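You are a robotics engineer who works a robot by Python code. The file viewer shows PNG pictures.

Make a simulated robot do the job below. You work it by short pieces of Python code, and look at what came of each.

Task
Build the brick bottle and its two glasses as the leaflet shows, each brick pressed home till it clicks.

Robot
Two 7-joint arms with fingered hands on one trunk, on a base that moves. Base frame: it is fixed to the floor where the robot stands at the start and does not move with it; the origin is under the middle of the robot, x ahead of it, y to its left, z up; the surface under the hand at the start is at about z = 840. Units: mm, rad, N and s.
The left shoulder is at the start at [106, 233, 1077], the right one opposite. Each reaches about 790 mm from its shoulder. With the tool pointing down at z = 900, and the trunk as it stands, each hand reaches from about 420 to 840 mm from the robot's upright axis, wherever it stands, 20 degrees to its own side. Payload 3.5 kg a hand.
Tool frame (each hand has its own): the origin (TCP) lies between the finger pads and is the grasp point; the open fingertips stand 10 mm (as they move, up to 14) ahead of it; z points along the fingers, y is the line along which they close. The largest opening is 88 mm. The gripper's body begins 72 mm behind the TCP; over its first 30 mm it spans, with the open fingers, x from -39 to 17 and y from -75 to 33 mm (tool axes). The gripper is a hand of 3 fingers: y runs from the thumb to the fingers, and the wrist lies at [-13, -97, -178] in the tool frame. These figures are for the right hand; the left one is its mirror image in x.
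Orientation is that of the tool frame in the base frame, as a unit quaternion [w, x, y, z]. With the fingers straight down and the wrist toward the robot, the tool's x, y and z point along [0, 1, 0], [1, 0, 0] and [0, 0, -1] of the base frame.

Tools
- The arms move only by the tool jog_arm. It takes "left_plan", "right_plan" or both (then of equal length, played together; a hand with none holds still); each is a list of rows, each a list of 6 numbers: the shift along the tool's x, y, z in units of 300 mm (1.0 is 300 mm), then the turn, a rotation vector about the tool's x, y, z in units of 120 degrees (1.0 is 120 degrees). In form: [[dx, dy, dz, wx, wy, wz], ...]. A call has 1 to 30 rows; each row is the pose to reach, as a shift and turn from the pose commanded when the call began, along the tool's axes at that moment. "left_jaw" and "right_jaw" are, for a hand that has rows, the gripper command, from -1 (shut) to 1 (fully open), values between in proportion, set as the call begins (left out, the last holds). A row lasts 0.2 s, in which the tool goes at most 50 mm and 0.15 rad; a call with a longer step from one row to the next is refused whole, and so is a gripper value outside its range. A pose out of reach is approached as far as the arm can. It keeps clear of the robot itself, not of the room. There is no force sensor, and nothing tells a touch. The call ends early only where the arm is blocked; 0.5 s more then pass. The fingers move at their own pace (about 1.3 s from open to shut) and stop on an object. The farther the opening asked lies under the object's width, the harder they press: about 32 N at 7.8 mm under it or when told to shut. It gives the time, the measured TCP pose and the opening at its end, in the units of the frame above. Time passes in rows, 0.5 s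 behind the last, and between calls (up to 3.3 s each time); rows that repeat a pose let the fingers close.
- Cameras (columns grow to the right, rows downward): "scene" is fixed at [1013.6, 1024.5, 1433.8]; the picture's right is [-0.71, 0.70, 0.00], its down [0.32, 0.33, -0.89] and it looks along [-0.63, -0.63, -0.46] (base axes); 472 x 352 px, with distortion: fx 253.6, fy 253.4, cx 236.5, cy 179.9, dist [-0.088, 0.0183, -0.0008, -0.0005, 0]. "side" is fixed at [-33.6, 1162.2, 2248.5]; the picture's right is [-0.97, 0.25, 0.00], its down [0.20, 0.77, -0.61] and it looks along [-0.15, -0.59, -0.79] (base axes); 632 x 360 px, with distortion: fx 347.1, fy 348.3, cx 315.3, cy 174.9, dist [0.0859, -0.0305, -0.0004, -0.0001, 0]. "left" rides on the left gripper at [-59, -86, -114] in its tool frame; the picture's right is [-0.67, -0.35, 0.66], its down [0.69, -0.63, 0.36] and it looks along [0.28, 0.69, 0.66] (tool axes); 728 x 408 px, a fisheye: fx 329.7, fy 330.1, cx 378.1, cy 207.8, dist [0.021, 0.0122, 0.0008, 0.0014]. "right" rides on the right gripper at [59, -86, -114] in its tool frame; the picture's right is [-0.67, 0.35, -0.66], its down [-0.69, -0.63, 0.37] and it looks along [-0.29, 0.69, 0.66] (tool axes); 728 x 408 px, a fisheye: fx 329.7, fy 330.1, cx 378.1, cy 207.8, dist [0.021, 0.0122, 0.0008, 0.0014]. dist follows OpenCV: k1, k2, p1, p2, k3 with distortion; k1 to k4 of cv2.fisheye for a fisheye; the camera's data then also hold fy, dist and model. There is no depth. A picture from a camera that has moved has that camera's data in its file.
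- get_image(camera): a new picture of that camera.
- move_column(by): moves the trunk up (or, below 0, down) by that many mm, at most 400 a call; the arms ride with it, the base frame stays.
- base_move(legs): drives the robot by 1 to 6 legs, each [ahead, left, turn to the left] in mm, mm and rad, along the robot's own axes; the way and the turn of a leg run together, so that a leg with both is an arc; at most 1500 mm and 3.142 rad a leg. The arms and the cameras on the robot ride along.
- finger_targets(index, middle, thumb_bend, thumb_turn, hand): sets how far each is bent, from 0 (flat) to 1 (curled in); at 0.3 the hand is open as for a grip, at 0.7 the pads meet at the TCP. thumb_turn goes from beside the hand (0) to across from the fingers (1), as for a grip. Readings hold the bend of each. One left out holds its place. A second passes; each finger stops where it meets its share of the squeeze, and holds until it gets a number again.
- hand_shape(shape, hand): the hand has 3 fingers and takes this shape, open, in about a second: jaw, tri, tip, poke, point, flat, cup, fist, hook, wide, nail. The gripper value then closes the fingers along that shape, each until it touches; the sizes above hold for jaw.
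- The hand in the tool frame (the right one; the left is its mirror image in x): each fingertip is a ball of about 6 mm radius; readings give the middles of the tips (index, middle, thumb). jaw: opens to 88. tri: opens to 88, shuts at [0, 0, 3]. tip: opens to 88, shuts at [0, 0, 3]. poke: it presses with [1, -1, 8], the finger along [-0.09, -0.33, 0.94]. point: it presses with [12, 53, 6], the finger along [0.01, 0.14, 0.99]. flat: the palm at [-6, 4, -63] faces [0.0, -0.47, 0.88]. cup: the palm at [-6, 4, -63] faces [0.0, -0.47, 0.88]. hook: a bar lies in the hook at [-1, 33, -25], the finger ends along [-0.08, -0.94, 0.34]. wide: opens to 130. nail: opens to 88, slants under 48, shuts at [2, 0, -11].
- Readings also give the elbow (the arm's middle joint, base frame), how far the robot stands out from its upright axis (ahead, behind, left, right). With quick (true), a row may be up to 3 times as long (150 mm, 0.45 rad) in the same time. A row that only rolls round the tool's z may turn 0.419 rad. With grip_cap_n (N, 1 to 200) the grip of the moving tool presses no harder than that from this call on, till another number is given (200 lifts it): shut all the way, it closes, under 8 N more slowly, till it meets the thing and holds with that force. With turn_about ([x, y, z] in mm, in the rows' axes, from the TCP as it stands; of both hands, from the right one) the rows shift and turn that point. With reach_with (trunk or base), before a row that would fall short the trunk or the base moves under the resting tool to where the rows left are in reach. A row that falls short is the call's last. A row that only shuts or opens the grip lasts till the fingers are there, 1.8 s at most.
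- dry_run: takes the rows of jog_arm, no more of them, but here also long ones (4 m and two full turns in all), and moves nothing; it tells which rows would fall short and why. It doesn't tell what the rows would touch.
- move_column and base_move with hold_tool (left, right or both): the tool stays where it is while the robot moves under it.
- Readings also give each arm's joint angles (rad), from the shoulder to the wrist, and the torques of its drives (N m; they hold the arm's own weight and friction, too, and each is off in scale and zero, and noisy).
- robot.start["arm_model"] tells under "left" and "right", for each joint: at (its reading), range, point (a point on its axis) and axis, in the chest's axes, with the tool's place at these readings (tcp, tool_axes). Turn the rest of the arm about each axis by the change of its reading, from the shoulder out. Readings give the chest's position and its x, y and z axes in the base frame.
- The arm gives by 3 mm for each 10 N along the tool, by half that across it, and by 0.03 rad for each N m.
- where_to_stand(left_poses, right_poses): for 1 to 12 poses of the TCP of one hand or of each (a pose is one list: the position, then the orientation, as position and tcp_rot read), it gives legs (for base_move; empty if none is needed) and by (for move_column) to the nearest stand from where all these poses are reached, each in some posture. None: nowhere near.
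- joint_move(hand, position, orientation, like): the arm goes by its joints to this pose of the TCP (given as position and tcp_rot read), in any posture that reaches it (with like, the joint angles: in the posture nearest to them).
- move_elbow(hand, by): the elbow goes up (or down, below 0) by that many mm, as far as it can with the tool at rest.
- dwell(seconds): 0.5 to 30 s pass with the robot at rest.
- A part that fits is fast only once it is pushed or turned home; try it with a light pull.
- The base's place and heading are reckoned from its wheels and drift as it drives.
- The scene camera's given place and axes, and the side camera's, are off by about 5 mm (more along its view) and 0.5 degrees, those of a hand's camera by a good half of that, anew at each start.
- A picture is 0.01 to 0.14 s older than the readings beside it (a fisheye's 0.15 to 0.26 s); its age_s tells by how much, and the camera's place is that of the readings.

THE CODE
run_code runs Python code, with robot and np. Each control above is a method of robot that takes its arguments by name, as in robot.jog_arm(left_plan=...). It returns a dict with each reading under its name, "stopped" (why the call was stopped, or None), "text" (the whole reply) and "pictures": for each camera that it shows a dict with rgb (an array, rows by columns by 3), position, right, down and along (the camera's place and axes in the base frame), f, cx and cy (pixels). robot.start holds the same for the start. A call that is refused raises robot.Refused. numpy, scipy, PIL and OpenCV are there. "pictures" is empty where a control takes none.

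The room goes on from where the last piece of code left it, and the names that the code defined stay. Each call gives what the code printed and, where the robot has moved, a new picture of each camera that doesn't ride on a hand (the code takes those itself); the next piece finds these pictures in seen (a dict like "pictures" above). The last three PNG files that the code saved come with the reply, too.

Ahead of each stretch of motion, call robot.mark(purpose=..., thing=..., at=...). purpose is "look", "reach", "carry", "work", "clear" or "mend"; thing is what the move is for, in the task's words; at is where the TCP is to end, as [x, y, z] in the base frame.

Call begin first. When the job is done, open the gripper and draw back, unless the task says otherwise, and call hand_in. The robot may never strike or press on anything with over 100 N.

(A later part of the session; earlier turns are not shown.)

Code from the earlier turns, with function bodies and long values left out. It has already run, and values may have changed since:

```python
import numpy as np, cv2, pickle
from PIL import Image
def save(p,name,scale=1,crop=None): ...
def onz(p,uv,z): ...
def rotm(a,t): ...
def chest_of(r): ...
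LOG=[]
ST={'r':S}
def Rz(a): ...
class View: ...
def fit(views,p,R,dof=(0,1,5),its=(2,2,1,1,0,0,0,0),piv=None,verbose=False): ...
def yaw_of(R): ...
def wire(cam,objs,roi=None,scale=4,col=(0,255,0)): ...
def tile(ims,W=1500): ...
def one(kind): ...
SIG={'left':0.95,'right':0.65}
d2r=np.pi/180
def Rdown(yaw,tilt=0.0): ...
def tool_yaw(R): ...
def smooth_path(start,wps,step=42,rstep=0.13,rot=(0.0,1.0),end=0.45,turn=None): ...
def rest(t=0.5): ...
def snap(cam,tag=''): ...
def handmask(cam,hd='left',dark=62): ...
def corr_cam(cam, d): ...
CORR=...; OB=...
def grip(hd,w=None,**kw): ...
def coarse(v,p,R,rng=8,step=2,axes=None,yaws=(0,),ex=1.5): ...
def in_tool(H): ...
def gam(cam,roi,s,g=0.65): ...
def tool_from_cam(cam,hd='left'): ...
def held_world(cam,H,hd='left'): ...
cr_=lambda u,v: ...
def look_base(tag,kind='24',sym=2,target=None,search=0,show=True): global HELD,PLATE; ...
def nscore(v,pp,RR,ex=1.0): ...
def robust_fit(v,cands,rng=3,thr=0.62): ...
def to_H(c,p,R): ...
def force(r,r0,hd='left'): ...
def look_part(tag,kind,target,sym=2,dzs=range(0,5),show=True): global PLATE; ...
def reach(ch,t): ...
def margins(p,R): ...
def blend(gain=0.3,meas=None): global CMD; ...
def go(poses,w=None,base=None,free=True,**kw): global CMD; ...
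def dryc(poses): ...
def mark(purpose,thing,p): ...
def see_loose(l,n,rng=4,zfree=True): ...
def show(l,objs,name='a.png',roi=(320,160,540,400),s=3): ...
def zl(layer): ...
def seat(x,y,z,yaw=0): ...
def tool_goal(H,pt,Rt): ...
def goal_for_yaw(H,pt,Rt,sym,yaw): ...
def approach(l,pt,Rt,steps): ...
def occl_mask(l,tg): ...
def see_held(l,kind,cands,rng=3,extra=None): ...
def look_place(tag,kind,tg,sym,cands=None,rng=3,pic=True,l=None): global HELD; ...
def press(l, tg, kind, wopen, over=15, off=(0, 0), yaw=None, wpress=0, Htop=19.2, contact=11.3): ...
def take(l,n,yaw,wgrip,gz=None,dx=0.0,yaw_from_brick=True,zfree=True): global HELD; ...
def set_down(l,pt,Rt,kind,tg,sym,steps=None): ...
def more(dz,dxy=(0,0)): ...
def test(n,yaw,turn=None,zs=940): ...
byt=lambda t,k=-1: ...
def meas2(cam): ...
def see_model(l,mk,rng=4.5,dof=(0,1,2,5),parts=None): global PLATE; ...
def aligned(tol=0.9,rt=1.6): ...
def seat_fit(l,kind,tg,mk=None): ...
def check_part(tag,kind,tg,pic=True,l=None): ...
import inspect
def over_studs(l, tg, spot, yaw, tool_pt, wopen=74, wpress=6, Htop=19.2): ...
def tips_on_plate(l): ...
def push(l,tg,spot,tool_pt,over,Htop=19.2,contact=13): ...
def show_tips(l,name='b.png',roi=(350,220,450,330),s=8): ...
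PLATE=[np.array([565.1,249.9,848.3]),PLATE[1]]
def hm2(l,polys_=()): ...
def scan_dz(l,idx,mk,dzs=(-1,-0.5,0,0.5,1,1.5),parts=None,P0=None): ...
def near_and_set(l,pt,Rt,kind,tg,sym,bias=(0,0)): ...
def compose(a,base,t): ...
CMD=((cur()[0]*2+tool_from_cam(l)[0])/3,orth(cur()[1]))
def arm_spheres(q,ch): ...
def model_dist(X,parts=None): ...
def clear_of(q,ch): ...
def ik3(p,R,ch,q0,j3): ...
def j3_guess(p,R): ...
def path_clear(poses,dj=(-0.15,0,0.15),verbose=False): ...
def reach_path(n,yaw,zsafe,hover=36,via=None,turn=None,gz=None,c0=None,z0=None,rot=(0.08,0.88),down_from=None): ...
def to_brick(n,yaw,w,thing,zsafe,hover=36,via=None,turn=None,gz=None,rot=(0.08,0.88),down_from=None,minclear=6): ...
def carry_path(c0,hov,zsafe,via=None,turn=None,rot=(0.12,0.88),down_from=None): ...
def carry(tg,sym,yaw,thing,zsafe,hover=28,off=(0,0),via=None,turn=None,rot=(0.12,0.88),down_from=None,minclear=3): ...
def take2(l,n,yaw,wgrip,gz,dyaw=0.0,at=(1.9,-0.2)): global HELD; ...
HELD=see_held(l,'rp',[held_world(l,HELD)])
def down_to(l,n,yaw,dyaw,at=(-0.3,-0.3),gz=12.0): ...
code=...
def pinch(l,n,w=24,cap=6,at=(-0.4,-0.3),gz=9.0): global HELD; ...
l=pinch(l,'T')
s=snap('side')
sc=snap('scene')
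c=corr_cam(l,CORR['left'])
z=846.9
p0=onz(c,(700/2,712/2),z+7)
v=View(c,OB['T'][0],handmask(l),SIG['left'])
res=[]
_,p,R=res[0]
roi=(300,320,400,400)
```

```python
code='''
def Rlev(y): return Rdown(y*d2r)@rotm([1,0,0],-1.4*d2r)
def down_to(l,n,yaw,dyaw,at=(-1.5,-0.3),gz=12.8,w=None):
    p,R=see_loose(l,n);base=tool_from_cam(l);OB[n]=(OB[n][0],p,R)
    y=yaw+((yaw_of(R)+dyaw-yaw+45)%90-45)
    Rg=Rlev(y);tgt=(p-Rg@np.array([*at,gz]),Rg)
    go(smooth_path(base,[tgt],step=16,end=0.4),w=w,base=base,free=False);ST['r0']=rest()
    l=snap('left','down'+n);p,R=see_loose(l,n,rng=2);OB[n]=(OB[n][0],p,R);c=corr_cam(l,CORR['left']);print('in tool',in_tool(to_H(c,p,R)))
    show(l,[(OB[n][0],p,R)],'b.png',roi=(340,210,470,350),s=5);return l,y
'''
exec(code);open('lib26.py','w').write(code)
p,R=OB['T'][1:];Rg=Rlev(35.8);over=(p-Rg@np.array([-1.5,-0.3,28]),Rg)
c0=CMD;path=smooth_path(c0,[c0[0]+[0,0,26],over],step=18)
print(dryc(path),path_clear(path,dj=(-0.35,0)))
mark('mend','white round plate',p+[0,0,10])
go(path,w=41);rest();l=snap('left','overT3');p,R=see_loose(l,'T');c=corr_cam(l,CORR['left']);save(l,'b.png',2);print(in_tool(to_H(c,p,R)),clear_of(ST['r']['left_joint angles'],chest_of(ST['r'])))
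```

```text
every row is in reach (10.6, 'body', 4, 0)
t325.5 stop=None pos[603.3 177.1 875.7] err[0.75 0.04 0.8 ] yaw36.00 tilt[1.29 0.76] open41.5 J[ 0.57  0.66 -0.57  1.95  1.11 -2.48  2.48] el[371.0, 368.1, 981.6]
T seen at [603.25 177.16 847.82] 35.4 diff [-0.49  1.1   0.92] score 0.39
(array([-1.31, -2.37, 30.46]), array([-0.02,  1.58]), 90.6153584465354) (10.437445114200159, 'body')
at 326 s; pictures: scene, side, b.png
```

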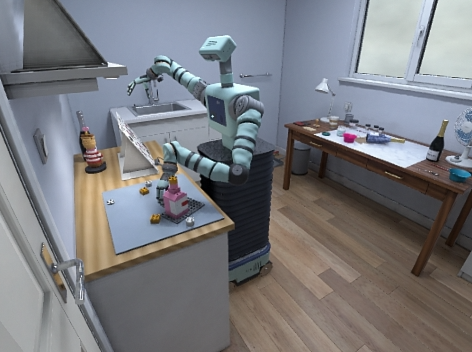

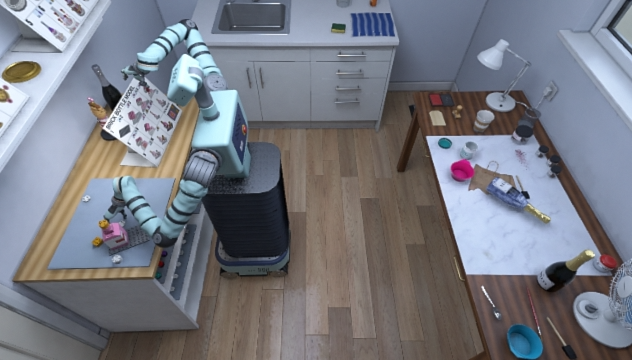

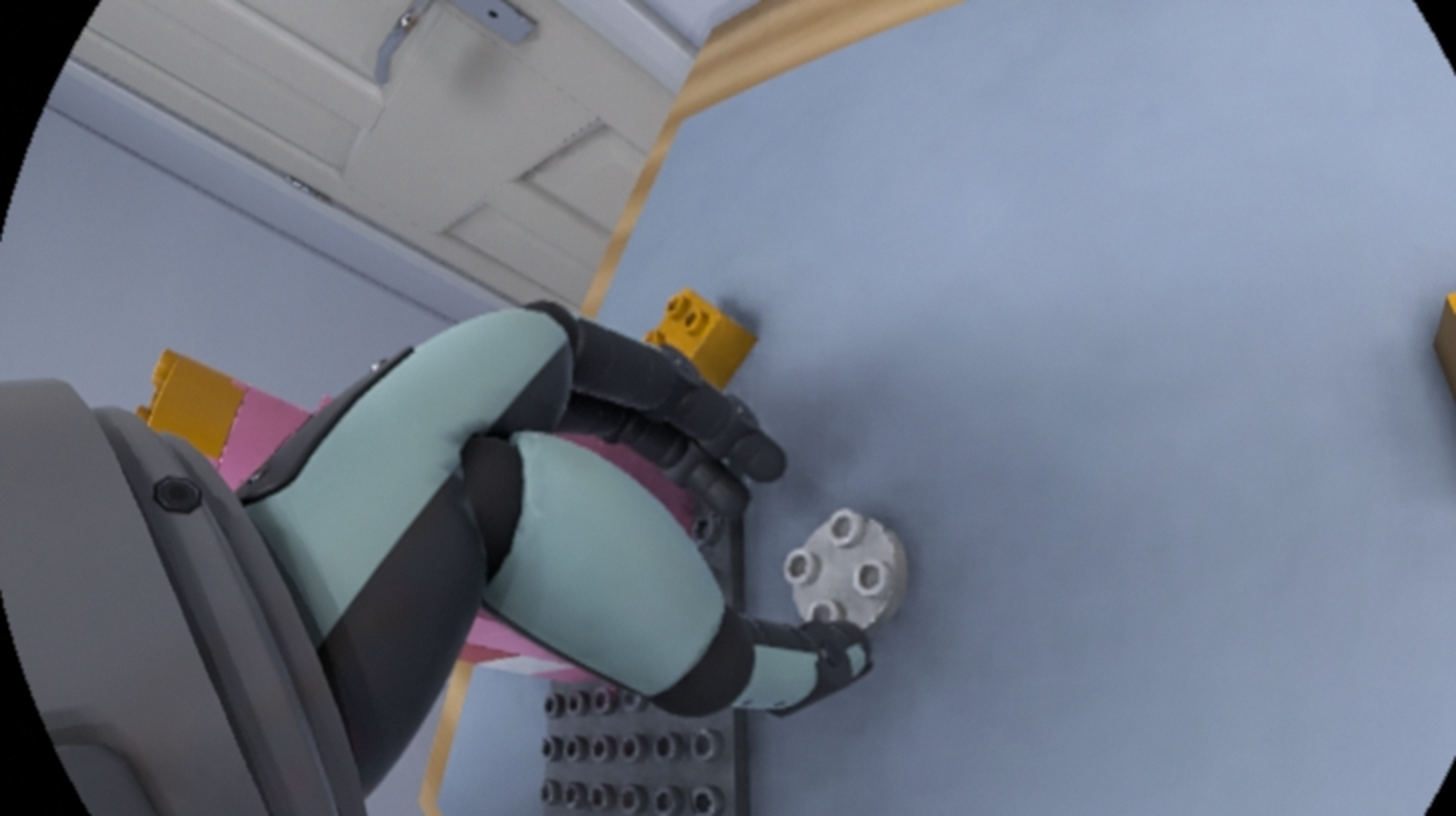

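```python
l,y=down_to(l,'T',35.8,0);show_tips(l,'a.png',roi=(350,220,450,340))
```

```text
T seen at [603.25 177.16 847.82] 35.4 diff [-0.49  1.1   0.92] score 0.39
t327.0 stop=None pos[602.8 177.  858.7] err[ 0.43 -1.38 -1.92] yaw35.33 tilt[1.19 0.8 ] open41.5 J[ 0.56  0.67 -0.62  1.92  1.04 -2.38  2.44] el[367.2, 375.2, 985.7]
T seen at [603.27 175.14 847.24] 35.6 diff [ 0.02 -2.02 -0.58] score 0.44
in tool (array([-2.13, -1.32, 11.51]), array([-0.1 ,  1.47]), 89.83121485987668)
at 328 s; pictures: scene, side, b.png, a.png
```

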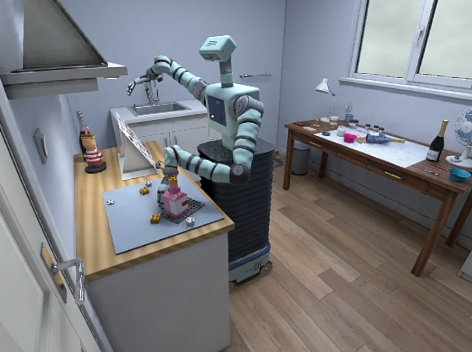

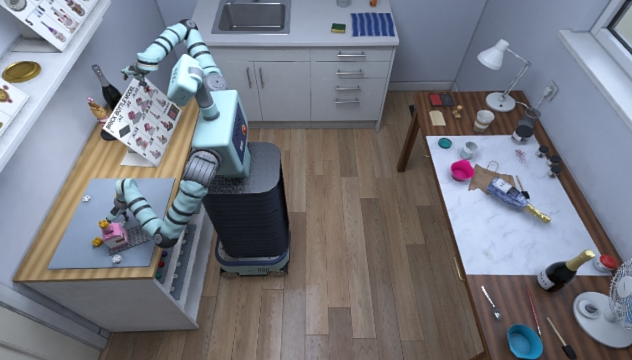

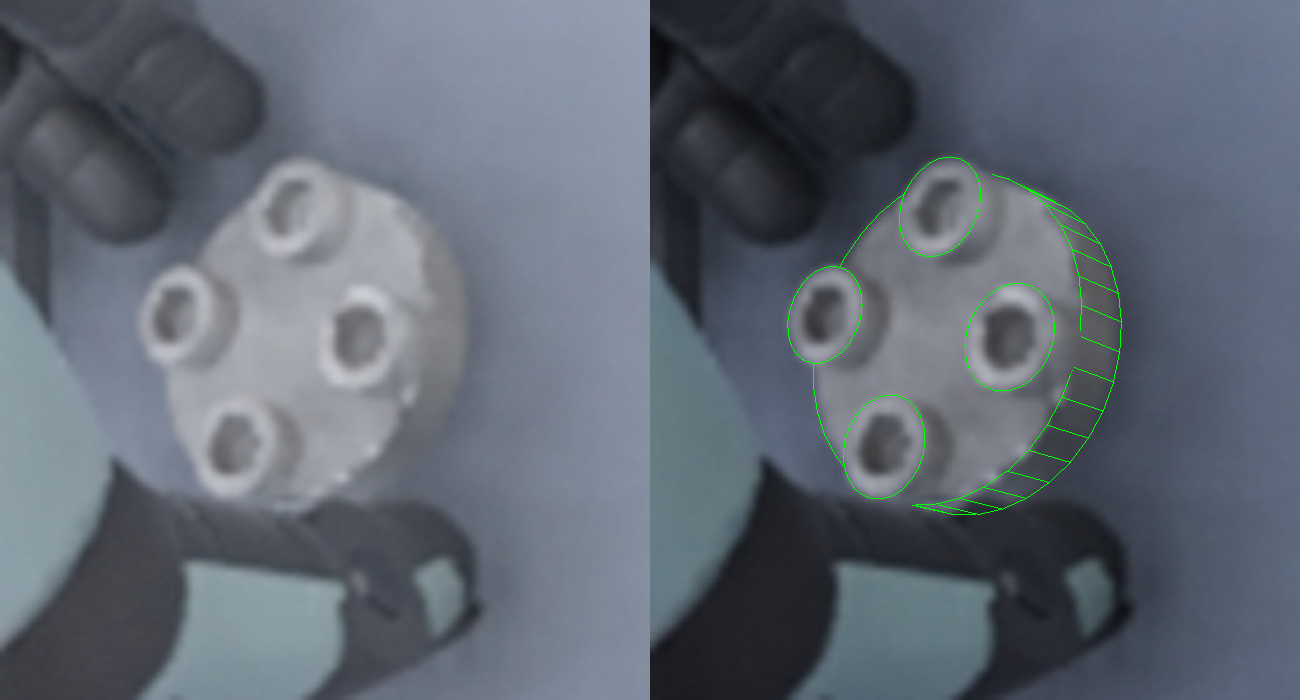

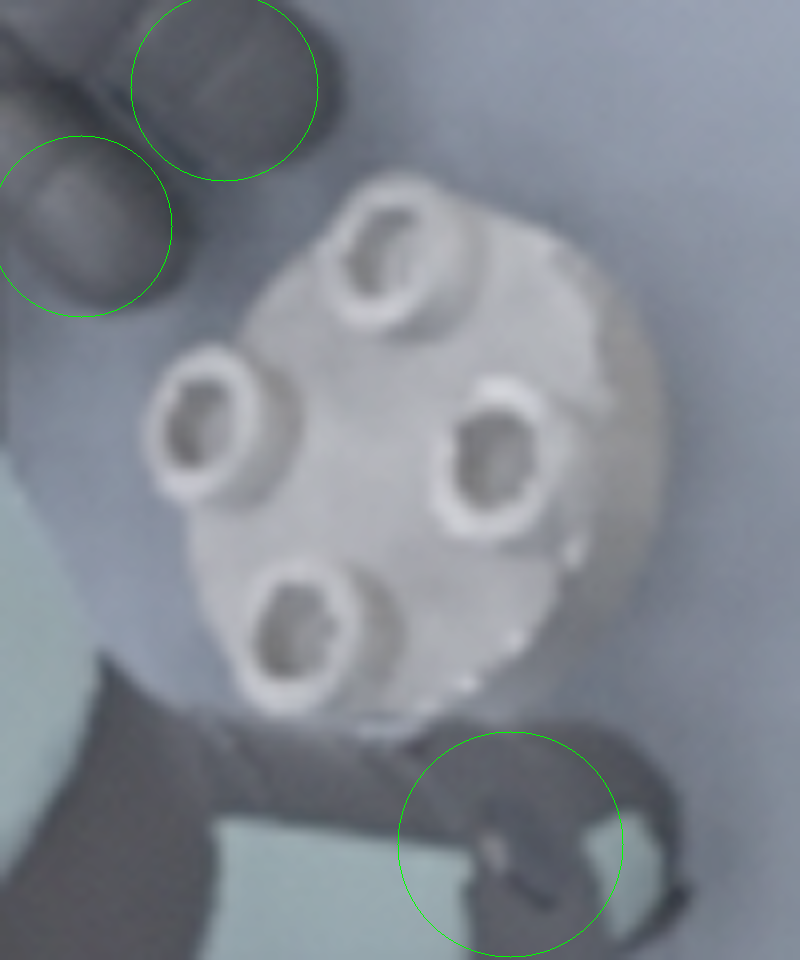

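```python
code='''
def pinch(l,n,w=28.5,cap=4,at=(-1.4,-0.6),gz=9.7):
    global HELD
    p,R=OB[n][1:];base=tool_from_cam(l);Rg=Rlev(tool_yaw(base[1]));tgt=(p-Rg@np.array([*at,gz]),Rg)
    r=go([(np.array([*tgt[0][:2],base[0][2]]),Rg),tgt],w=35,base=base,free=False);print('F',force(r,ST['r0']),r['left_fingertips'])
    grip('left',w=w,grip_cap_n=cap);r=rest(0.5);print('F',force(r,ST['r0']),r['left_fingertips'])
    l=snap('left','grip'+n);kind=OB[n][0][0][1];HELD=see_held(l,kind,[(p,R)]);show(l,[(one(kind),*held_world(l,HELD))],'b.png',roi=(340,210,470,350),s=5);ST['last']=(n,OB.pop(n))
    return l
def lift_check(kind,zs=(4,9,15),tag='lift'):
    global HELD
    go([(CMD[0]+[0,0,z],CMD[1]) for z in zs]);rest()
    l=snap('left',tag);HELD=see_held(l,kind,[held_world(l,HELD)]);show(l,[(one(kind),*held_world(l,HELD))],'a.png',roi=(340,210,470,350),s=5);print(ST['r']['left_fingertips']);return l
'''
exec(code);open('lib27.py','w').write(code)
l=pinch(l,'T')
a=in_tool(HELD)
if abs(a[0][0])<3 and abs(a[0][1])<3 and np.abs(a[1]).max()<6:
    mark('carry','white round plate',seat(48,32,zl(0)+13)[0]);l=lift_check('rp')
```

```text
t328.4 stop=None pos[600.3 175.4 857.4] err[-2.45 -1.09  0.45] yaw35.33 tilt[1.14 0.7 ] open33.5 J[ 0.56  0.67 -0.62  1.92  1.04 -2.38  2.44] el[367.8, 373.7, 982.3]
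F [-0.01 -0.59  5.37] [[-5.2, 22.1, 3.0], [8.9, 22.6, 3.3], [-0.1, -22.7, 2.0]]
t 328.9 open 30.0 tips [[-4.8, 20.4, 2.8], [8.9, 20.5, 3.1], [-0.1, -20.9, 3.1]] bend [0.57, 0.57, 0.56, 1.0] pos [600.0, 175.0, 857.6] None
F [-1.21 -1.08  5.89] [[-4.6, 20.8, 3.9], [9.2, 20.5, 3.3], [0.1, -21.9, 3.1]]
held [-0.74 -0.16 12.03] tilt [-0.99  2.41] yaw 90.5 score 0.56 open 28.3
t330.5 stop=None pos[601.3 175.9 872.3] err[0.03 0.6  1.69] yaw35.23 tilt[1.04 0.75] open27.0 J[ 0.57  0.67 -0.59  1.94  1.1  -2.46  2.48] el[370.9, 372.6, 986.8]
held [ 0.46 -0.06  9.73] tilt [3.86 2.58] yaw 93.0 score 0.99 open 26.5
[[-4.6, 20.8, 3.9], [9.2, 20.5, 3.3], [-0.2, -20.6, 2.9]]
at 331 s; pictures: scene, side, b.png, a.png
```

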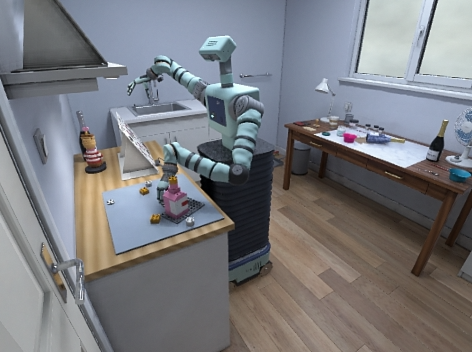

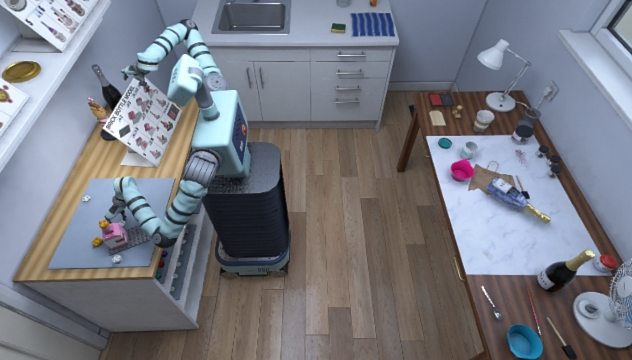

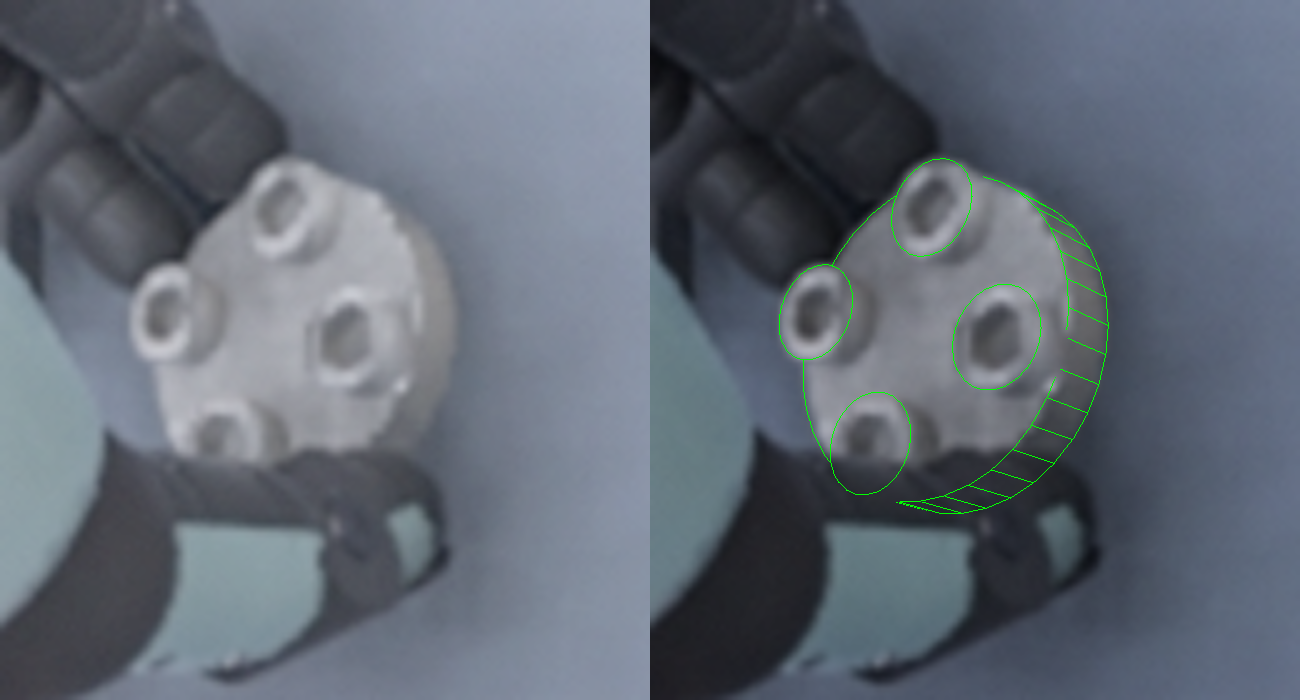

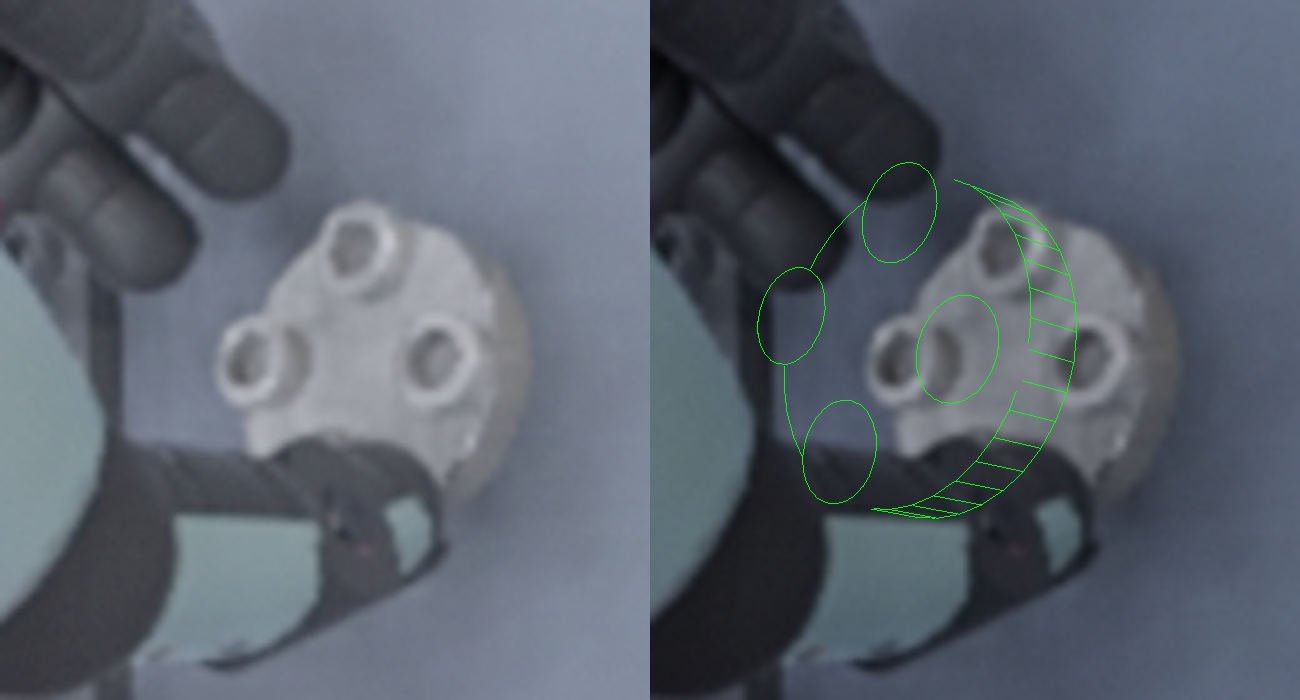

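```python
OB['T']=ST['last'][1]
mark('mend','white round plate',OB['T'][1]+[0,0,10])
r=robot.hand_shape(shape='nail',hand='left');ST['r']=r;print(r['left_fingertips'],r['left_bend'],r['left_opening'])
grip('left',w=44);rest();l=snap('left','nail44');p,R=see_loose(l,'T');OB['T']=(OB['T'][0],p,R);c=corr_cam(l,CORR['left']);print(in_tool(to_H(c,p,R)),ST['r']['left_fingertips'])
save(l,'b.png',2);show_tips(l,'a.png',roi=(320,190,470,350),s=6)
```

```text
[[0.3, 48.8, 2.0], [8.0, -2.1, -36.1], [-0.1, -47.8, 2.3]] [0.32, 0.9, 0.35, 0.98] 76.1
t 333.3 open 46.1 tips [[0.2, 26.9, -10.9], [8.3, -2.8, -39.8], [0.3, -30.6, -10.8]] bend [0.58, 0.93, 0.38, 1.0] pos [601.2, 175.8, 872.0] None
T seen at [602.2  176.65 846.1 ] 41.5 diff [-1.06  1.51 -1.14] score 0.46
(array([-0.65, -0.52, 25.35]), array([0.06, 1.29]), 83.94370486770022) [[0.3, 27.8, -11.3], [8.3, -2.8, -39.8], [-0.2, -28.4, -10.9]]
at 334 s; pictures: scene, side, b.png, a.png
```

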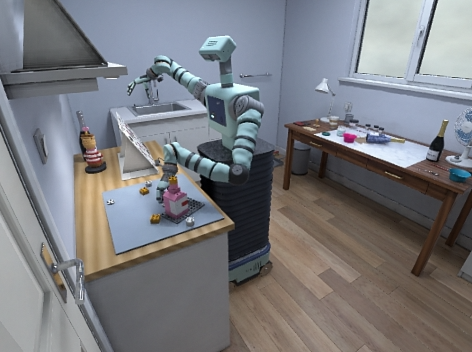

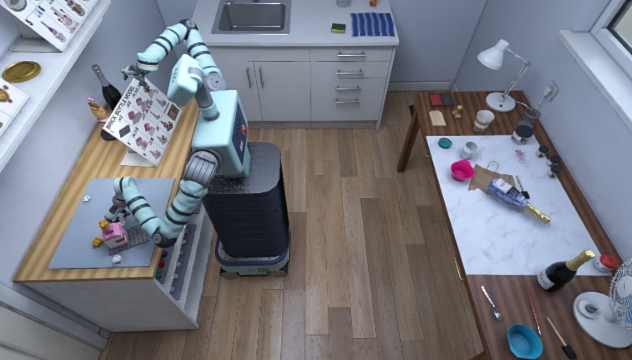

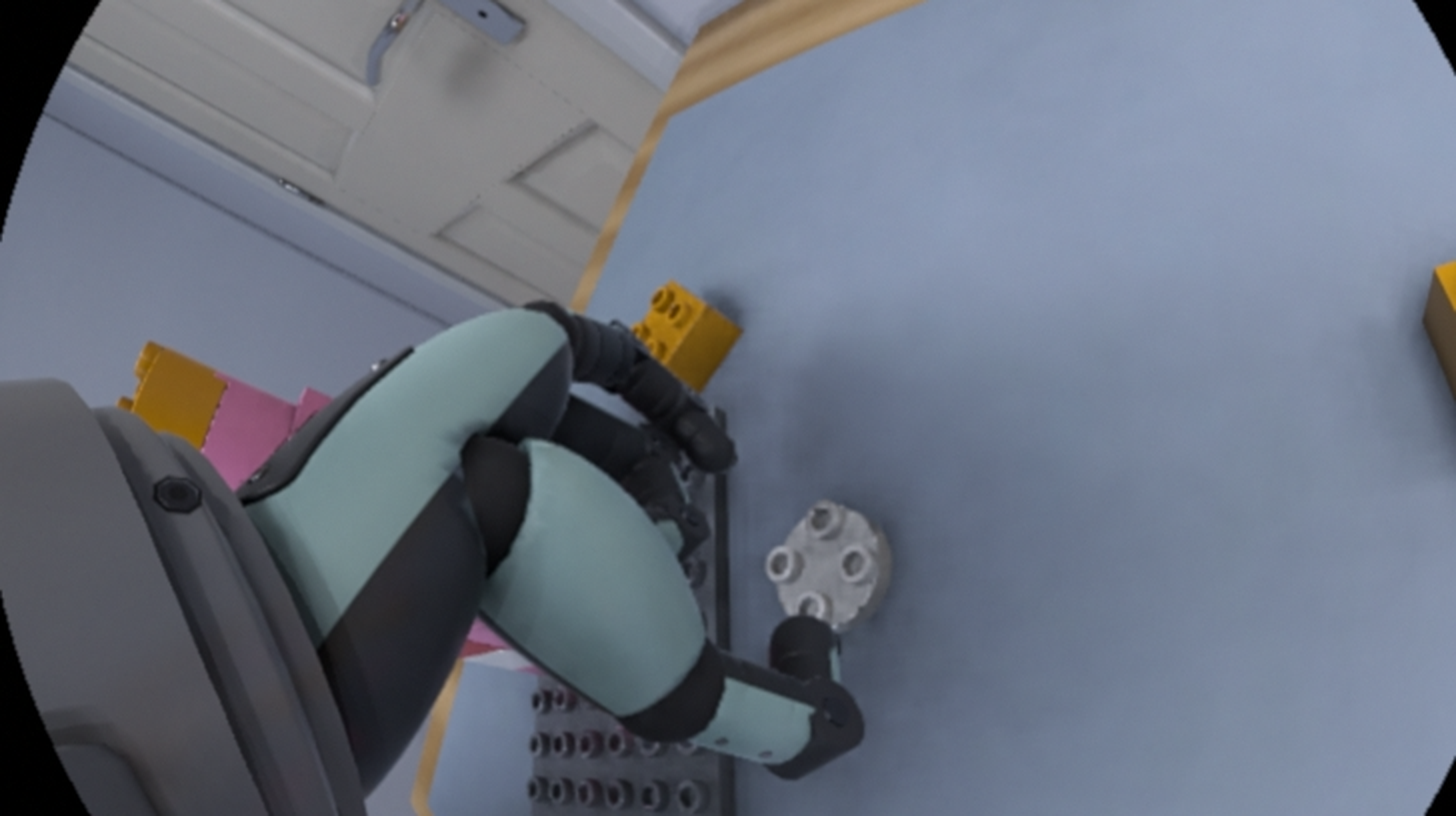

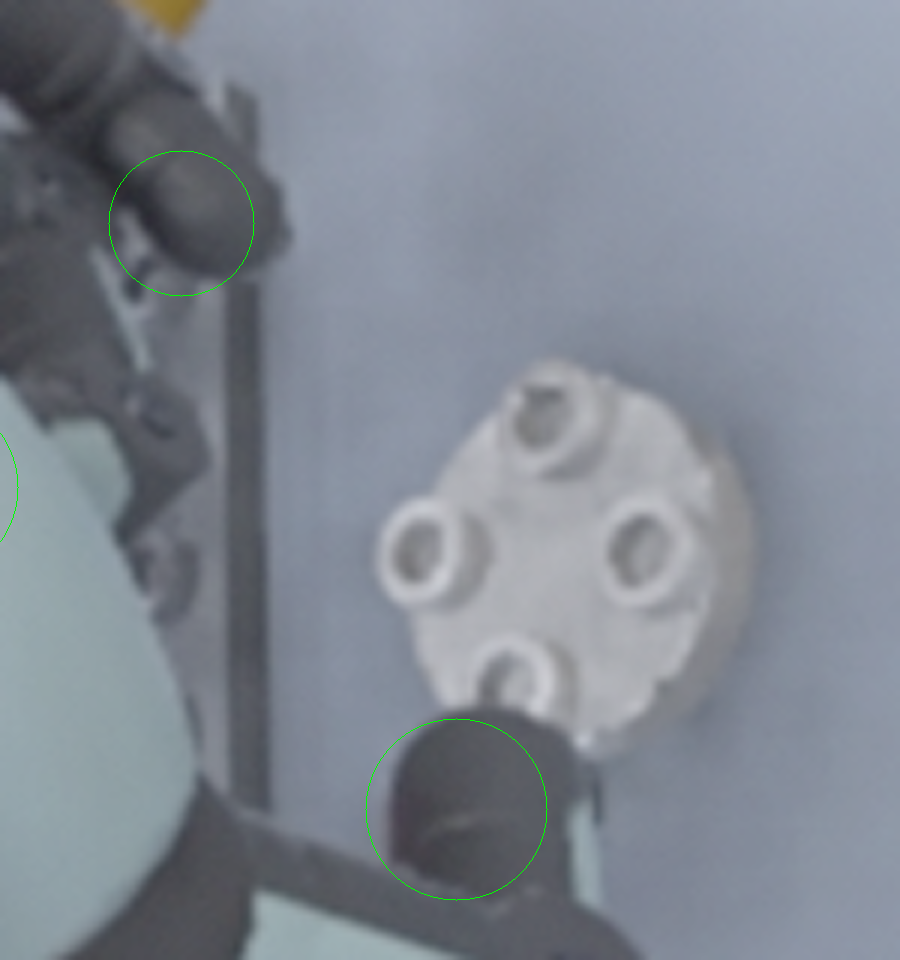

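```python
code='''
def nail_down(l,n,y,at=(-1.7,-0.3),gz=-0.5):
    p,R=OB[n][1:];base=tool_from_cam(l);Rg=Rdown(y*d2r);tgt=(p-Rg@np.array([*at,gz]),Rg)
    go(smooth_path(base,[tgt],step=14,end=0.4),base=base,free=False);r0=ST['r0']=rest()
    l=snap('left','down'+n);p,R=see_loose(l,n,rng=2);OB[n]=(OB[n][0],p,R);c=corr_cam(l,CORR['left']);print('in tool',in_tool(to_H(c,p,R)),r0['left_fingertips'])
    show(l,[(OB[n][0],p,R)],'b.png',roi=(320,200,450,340),s=5);return l
'''
exec(code);open('lib28.py','w').write(code)
print(path_clear([(OB['T'][1]+[0,0,-4],Rdown(43*d2r))],dj=(-0.35,0)))
rair=ST['r'];l=nail_down(l,'T',43);print('F',force(ST['r'],rair));save(l,'a.png',2)
```

```text
(9.1, 'body', 0, -0.35)
t334.8 stop=None pos[601.3 176.4 844.7] err[ 0.04 -1.7  -0.9 ] yaw42.61 tilt[-0.26 -0.01] open43.1 J[ 0.55  0.6  -0.59  1.85  1.08 -2.48  2.57] el[365.4, 357.9, 969.6]
T seen at [602.44 177.07 847.92] 41.6 diff [0.24 0.42 1.82] score 0.65
in tool (array([-1.89,  0.1 , -1.12]), array([ 0.1 , -0.13]), 91.0071336377584) [[0.3, 27.8, -11.3], [8.3, -2.8, -39.8], [-0.2, -28.4, -10.9]]
F [ 0.23 -0.04 -0.08]
at 335 s; pictures: scene, side, b.png, a.png
```

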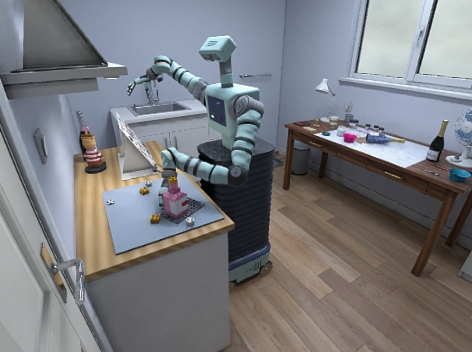

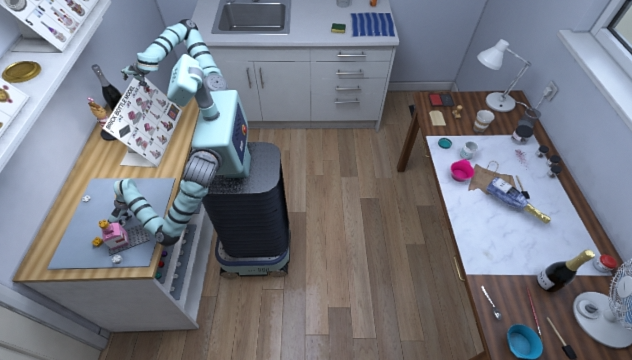

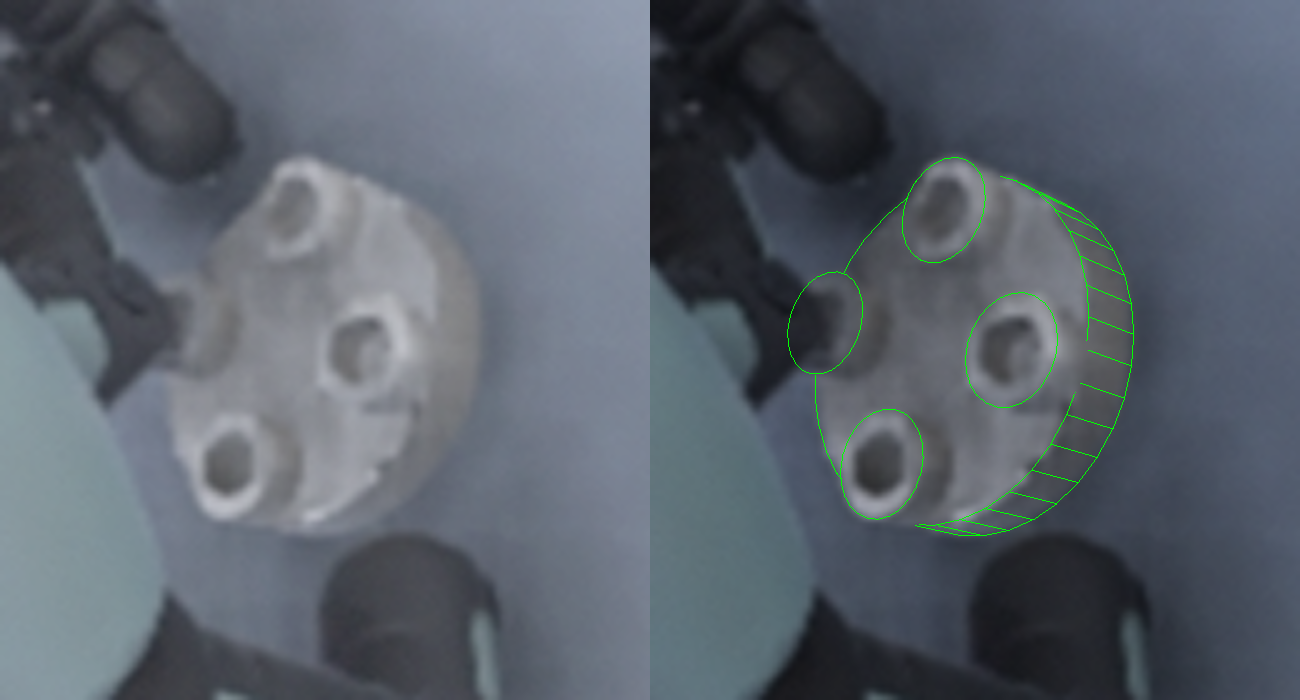

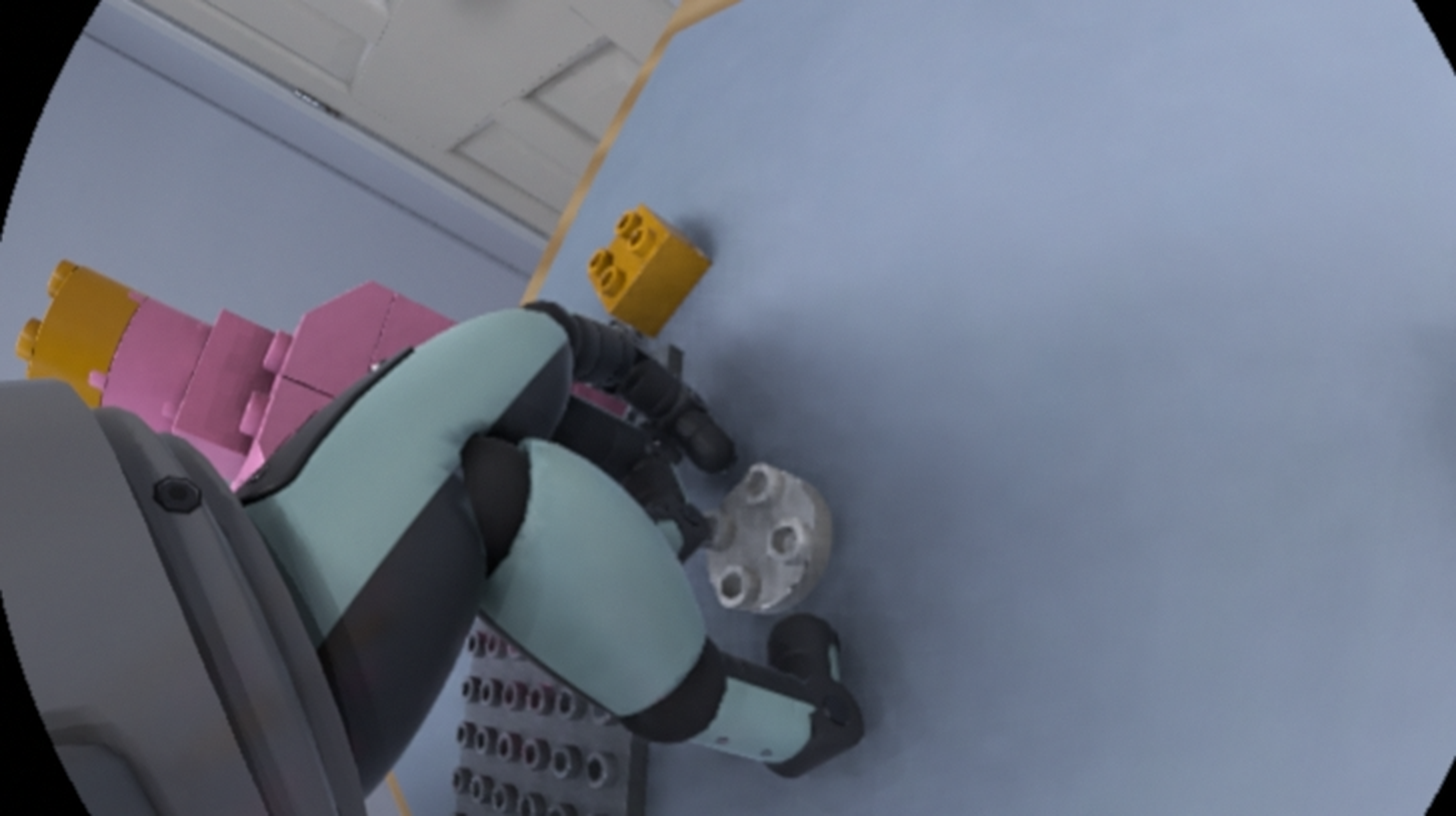

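```python
code='''
def nail_pinch(l,n,w=26.5,cap=5,at=(-1.7,-0.3),gz=-4.7):
    global HELD
    p,R=OB[n][1:];base=tool_from_cam(l);Rg=Rdown(tool_yaw(base[1])*d2r);tgt=(p-Rg@np.array([*at,gz]),Rg)
    r=go([(np.array([*tgt[0][:2],base[0][2]-0.5]),Rg),tgt],base=base,free=False);print('F',force(r,ST['r0']),r['left_fingertips'])
    grip('left',w=w,grip_cap_n=cap);r=rest(0.5);print('F',force(r,ST['r0']),r['left_fingertips'])
    l=snap('left','grip'+n);kind=OB[n][0][0][1];HELD=see_held(l,kind,[(p,R)]);show(l,[(one(kind),*held_world(l,HELD))],'b.png',roi=(320,200,450,340),s=5);ST['last']=(n,OB.pop(n))
    return l
def lift_check(kind,zs=(5,12,20),tag='lift'):
    global HELD
    go([(CMD[0]+[0,0,z],CMD[1]) for z in zs]);rest()
    l=snap('left',tag);HELD=see_held(l,kind,[held_world(l,HELD)]);show(l,[(one(kind),*held_world(l,HELD))],'a.png',roi=(320,200,450,340),s=5);print(ST['r']['left_fingertips']);return l
'''
exec(code);open('lib29.py','w').write(code)
l=nail_pinch(l,'T')
a=in_tool(HELD)
if abs(a[0][0]+1.7)<3 and abs(a[0][1])<4 and np.abs(a[1]).max()<10:
    mark('carry','white round plate',seat(48,32,zl(0))[0]);l=lift_check('rp')
```

```text
t336.2 stop=None pos[601.7 175.6 843.4] err[ 0.19 -2.92  0.18] yaw42.56 tilt[-0.05 -0.1 ] open43.6 J[ 0.55  0.6  -0.59  1.85  1.07 -2.47  2.57] el[364.4, 356.4, 972.5]
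F [1.67 0.47 2.37] [[0.3, 27.8, -11.3], [8.3, -2.8, -39.8], [-0.2, -28.4, -10.9]]
t 336.9 open 35.5 tips [[-0.7, 22.1, -11.4], [8.3, -2.8, -39.8], [-1.2, -22.9, -10.7]] bend [0.66, 0.93, 0.4, 1.0] pos [601.8, 175.8, 843.1] None
F [-0.88  0.18  2.18] [[-2.0, 19.1, -12.4], [8.6, -3.1, -42.8], [-1.5, -22.8, -12.8]]
held [-1.16 -1.17 -3.3 ] tilt [-3.41  0.18] yaw 91.6 score 0.72 open 30.1
t338.5 stop=None pos[602.1 177.  861.7] err[0.97 0.45 0.02] yaw42.56 tilt[-0.15 -0.06] open26.8 J[ 0.56  0.59 -0.55  1.88  1.14 -2.57  2.61] el[367.7, 357.3, 971.9]
held [-1.31 -2.2  -5.81] tilt [-5.8   2.39] yaw 85.7 score 0.92 open 27.0
[[-0.6, 18.2, -10.4], [8.6, -3.0, -43.1], [-0.6, -20.7, -10.9]]
at 339 s; pictures: scene, side, b.png, a.png
```

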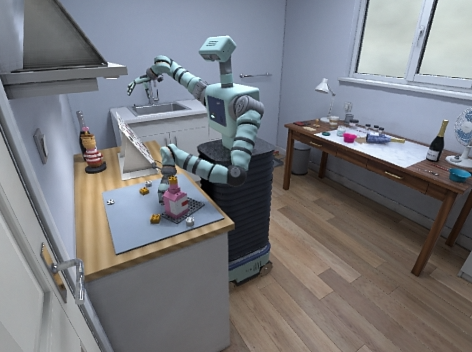

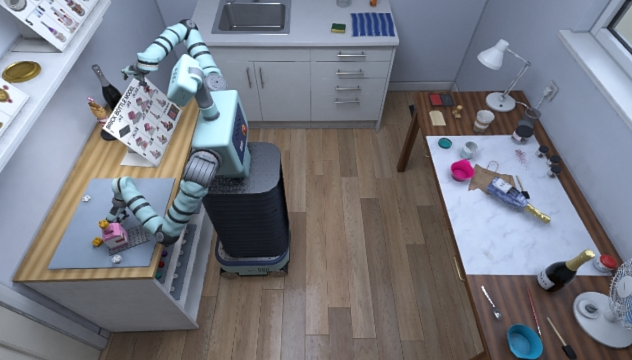

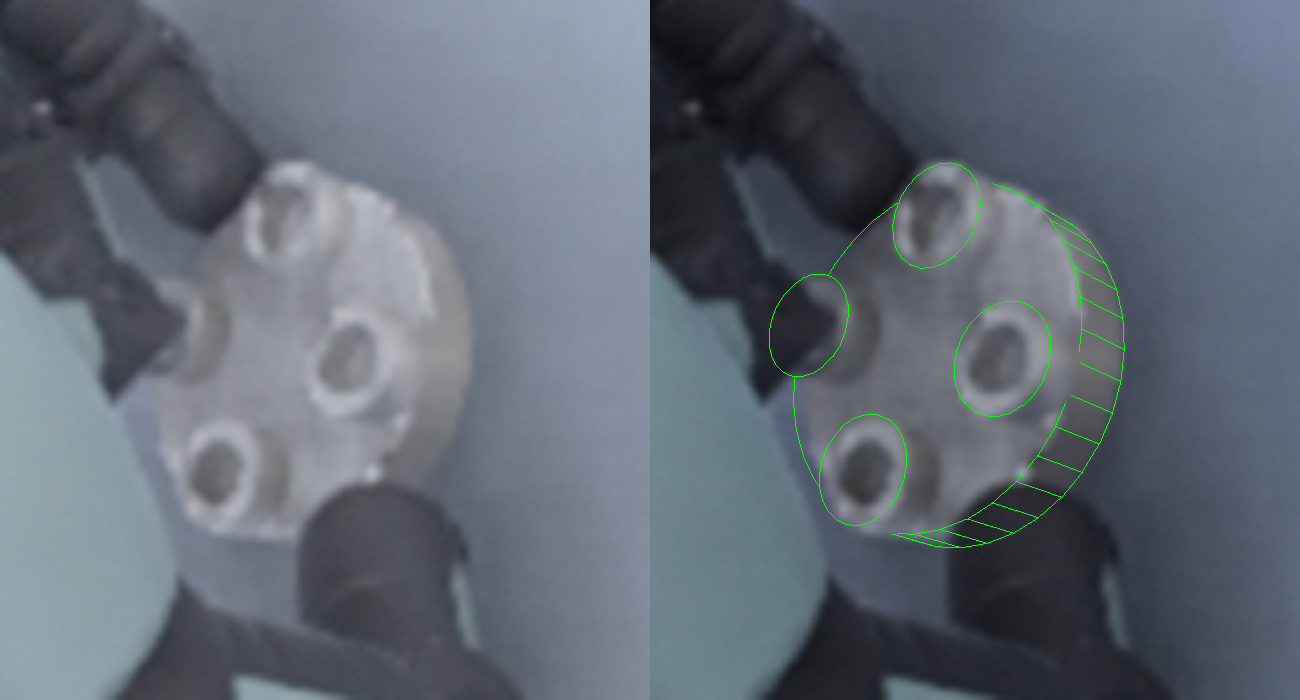

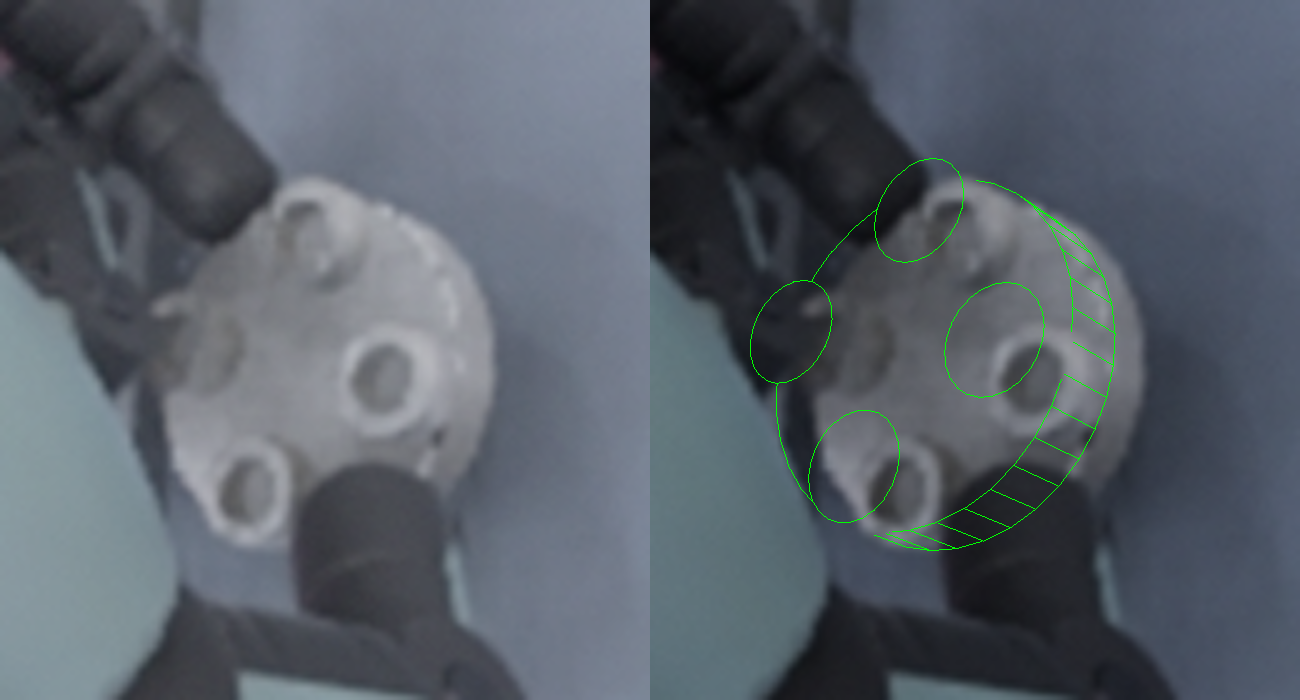

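```python
code='''
NAILM=np.zeros((408,728),np.uint8)
cv2.fillPoly(NAILM,[np.array([(300,215),(330,222),(345,245),(358,260),(359,268),(343,283),(355,310),(356,320),(380,324),(378,303),(388,292),(404,292),(413,305),(420,335),(436,360),(420,400),(300,400)],np.int32)],1)
_handmask0=globals().get('_handmask0',handmask)
def handmask(cam,hd='left',dark=62):
    m=_handmask0(cam,hd,dark)
    if cam['read'].get('left_shape')=='nail' and hd=='left':
        N_=NAILM.copy()
        if cam['read']['left_opening']>38: N_[285:304,372:420]=0
        m=m*(1-N_)
    return m
'''
exec(code);open('lib30.py','w').write(code)
def fit_disc(l,kind='rp',H0=None):
    c=corr_cam(l,CORR['left']);v=View(c,one(kind),handmask(l),SIG['left']);p0,R0=held_world(l,H0 or HELD);pT,RT=tool_from_cam(l);res=[]
    for dz in (0,2.5,5):
      for rx in (0,-8,8):
        R=RT@rotm([1,0,0],rx*d2r)@RT.T@Rz(yaw_of(R0)*d2r);p=p0-[0,0,dz]
        p,R,inf=robust_fit(v,[(p,R)],3);res.append((inf['score'],p,R))
    res.sort(key=lambda t:t[0])
    for s_,p,R in res[:4]: print(s_,in_tool(to_H(c,p,R)))
    return to_H(c,*res[0][1:])
lg=[p for cam,p in LOG if p.get('tag')=='gripT'][-1]
HELD=see_held(lg,'rp',[ST['last'][1][1:]])
HELD=fit_disc(l);show(l,[(one('rp'),*held_world(l,HELD))],'a.png',roi=(320,200,450,340),s=5)
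im=np.asarray(l['rgb']).astype(np.uint8).copy();im[handmask(l)==0]//=2;save(im,'b.png',4,(280,180,480,408))
```

```text
held [-1.41 -1.68 -3.93] tilt [-3.72  0.47] yaw 91.6 score 0.72 open 30.1
0.74 (array([-0.51, -0.82, -1.1 ]), array([-5.68, -8.36]), 91.40731940267092)
0.74 (array([-0.45, -0.84, -1.25]), array([-6.25, -8.7 ]), 91.04791141216862)
0.74 (array([-0.33, -0.37, -0.68]), array([-5.55, -8.82]), 91.75126146847472)
0.74 (array([-0.52, -0.68, -1.05]), array([-5.42, -8.78]), 91.47406022395501)
at 339 s; pictures: a.png, b.png
```

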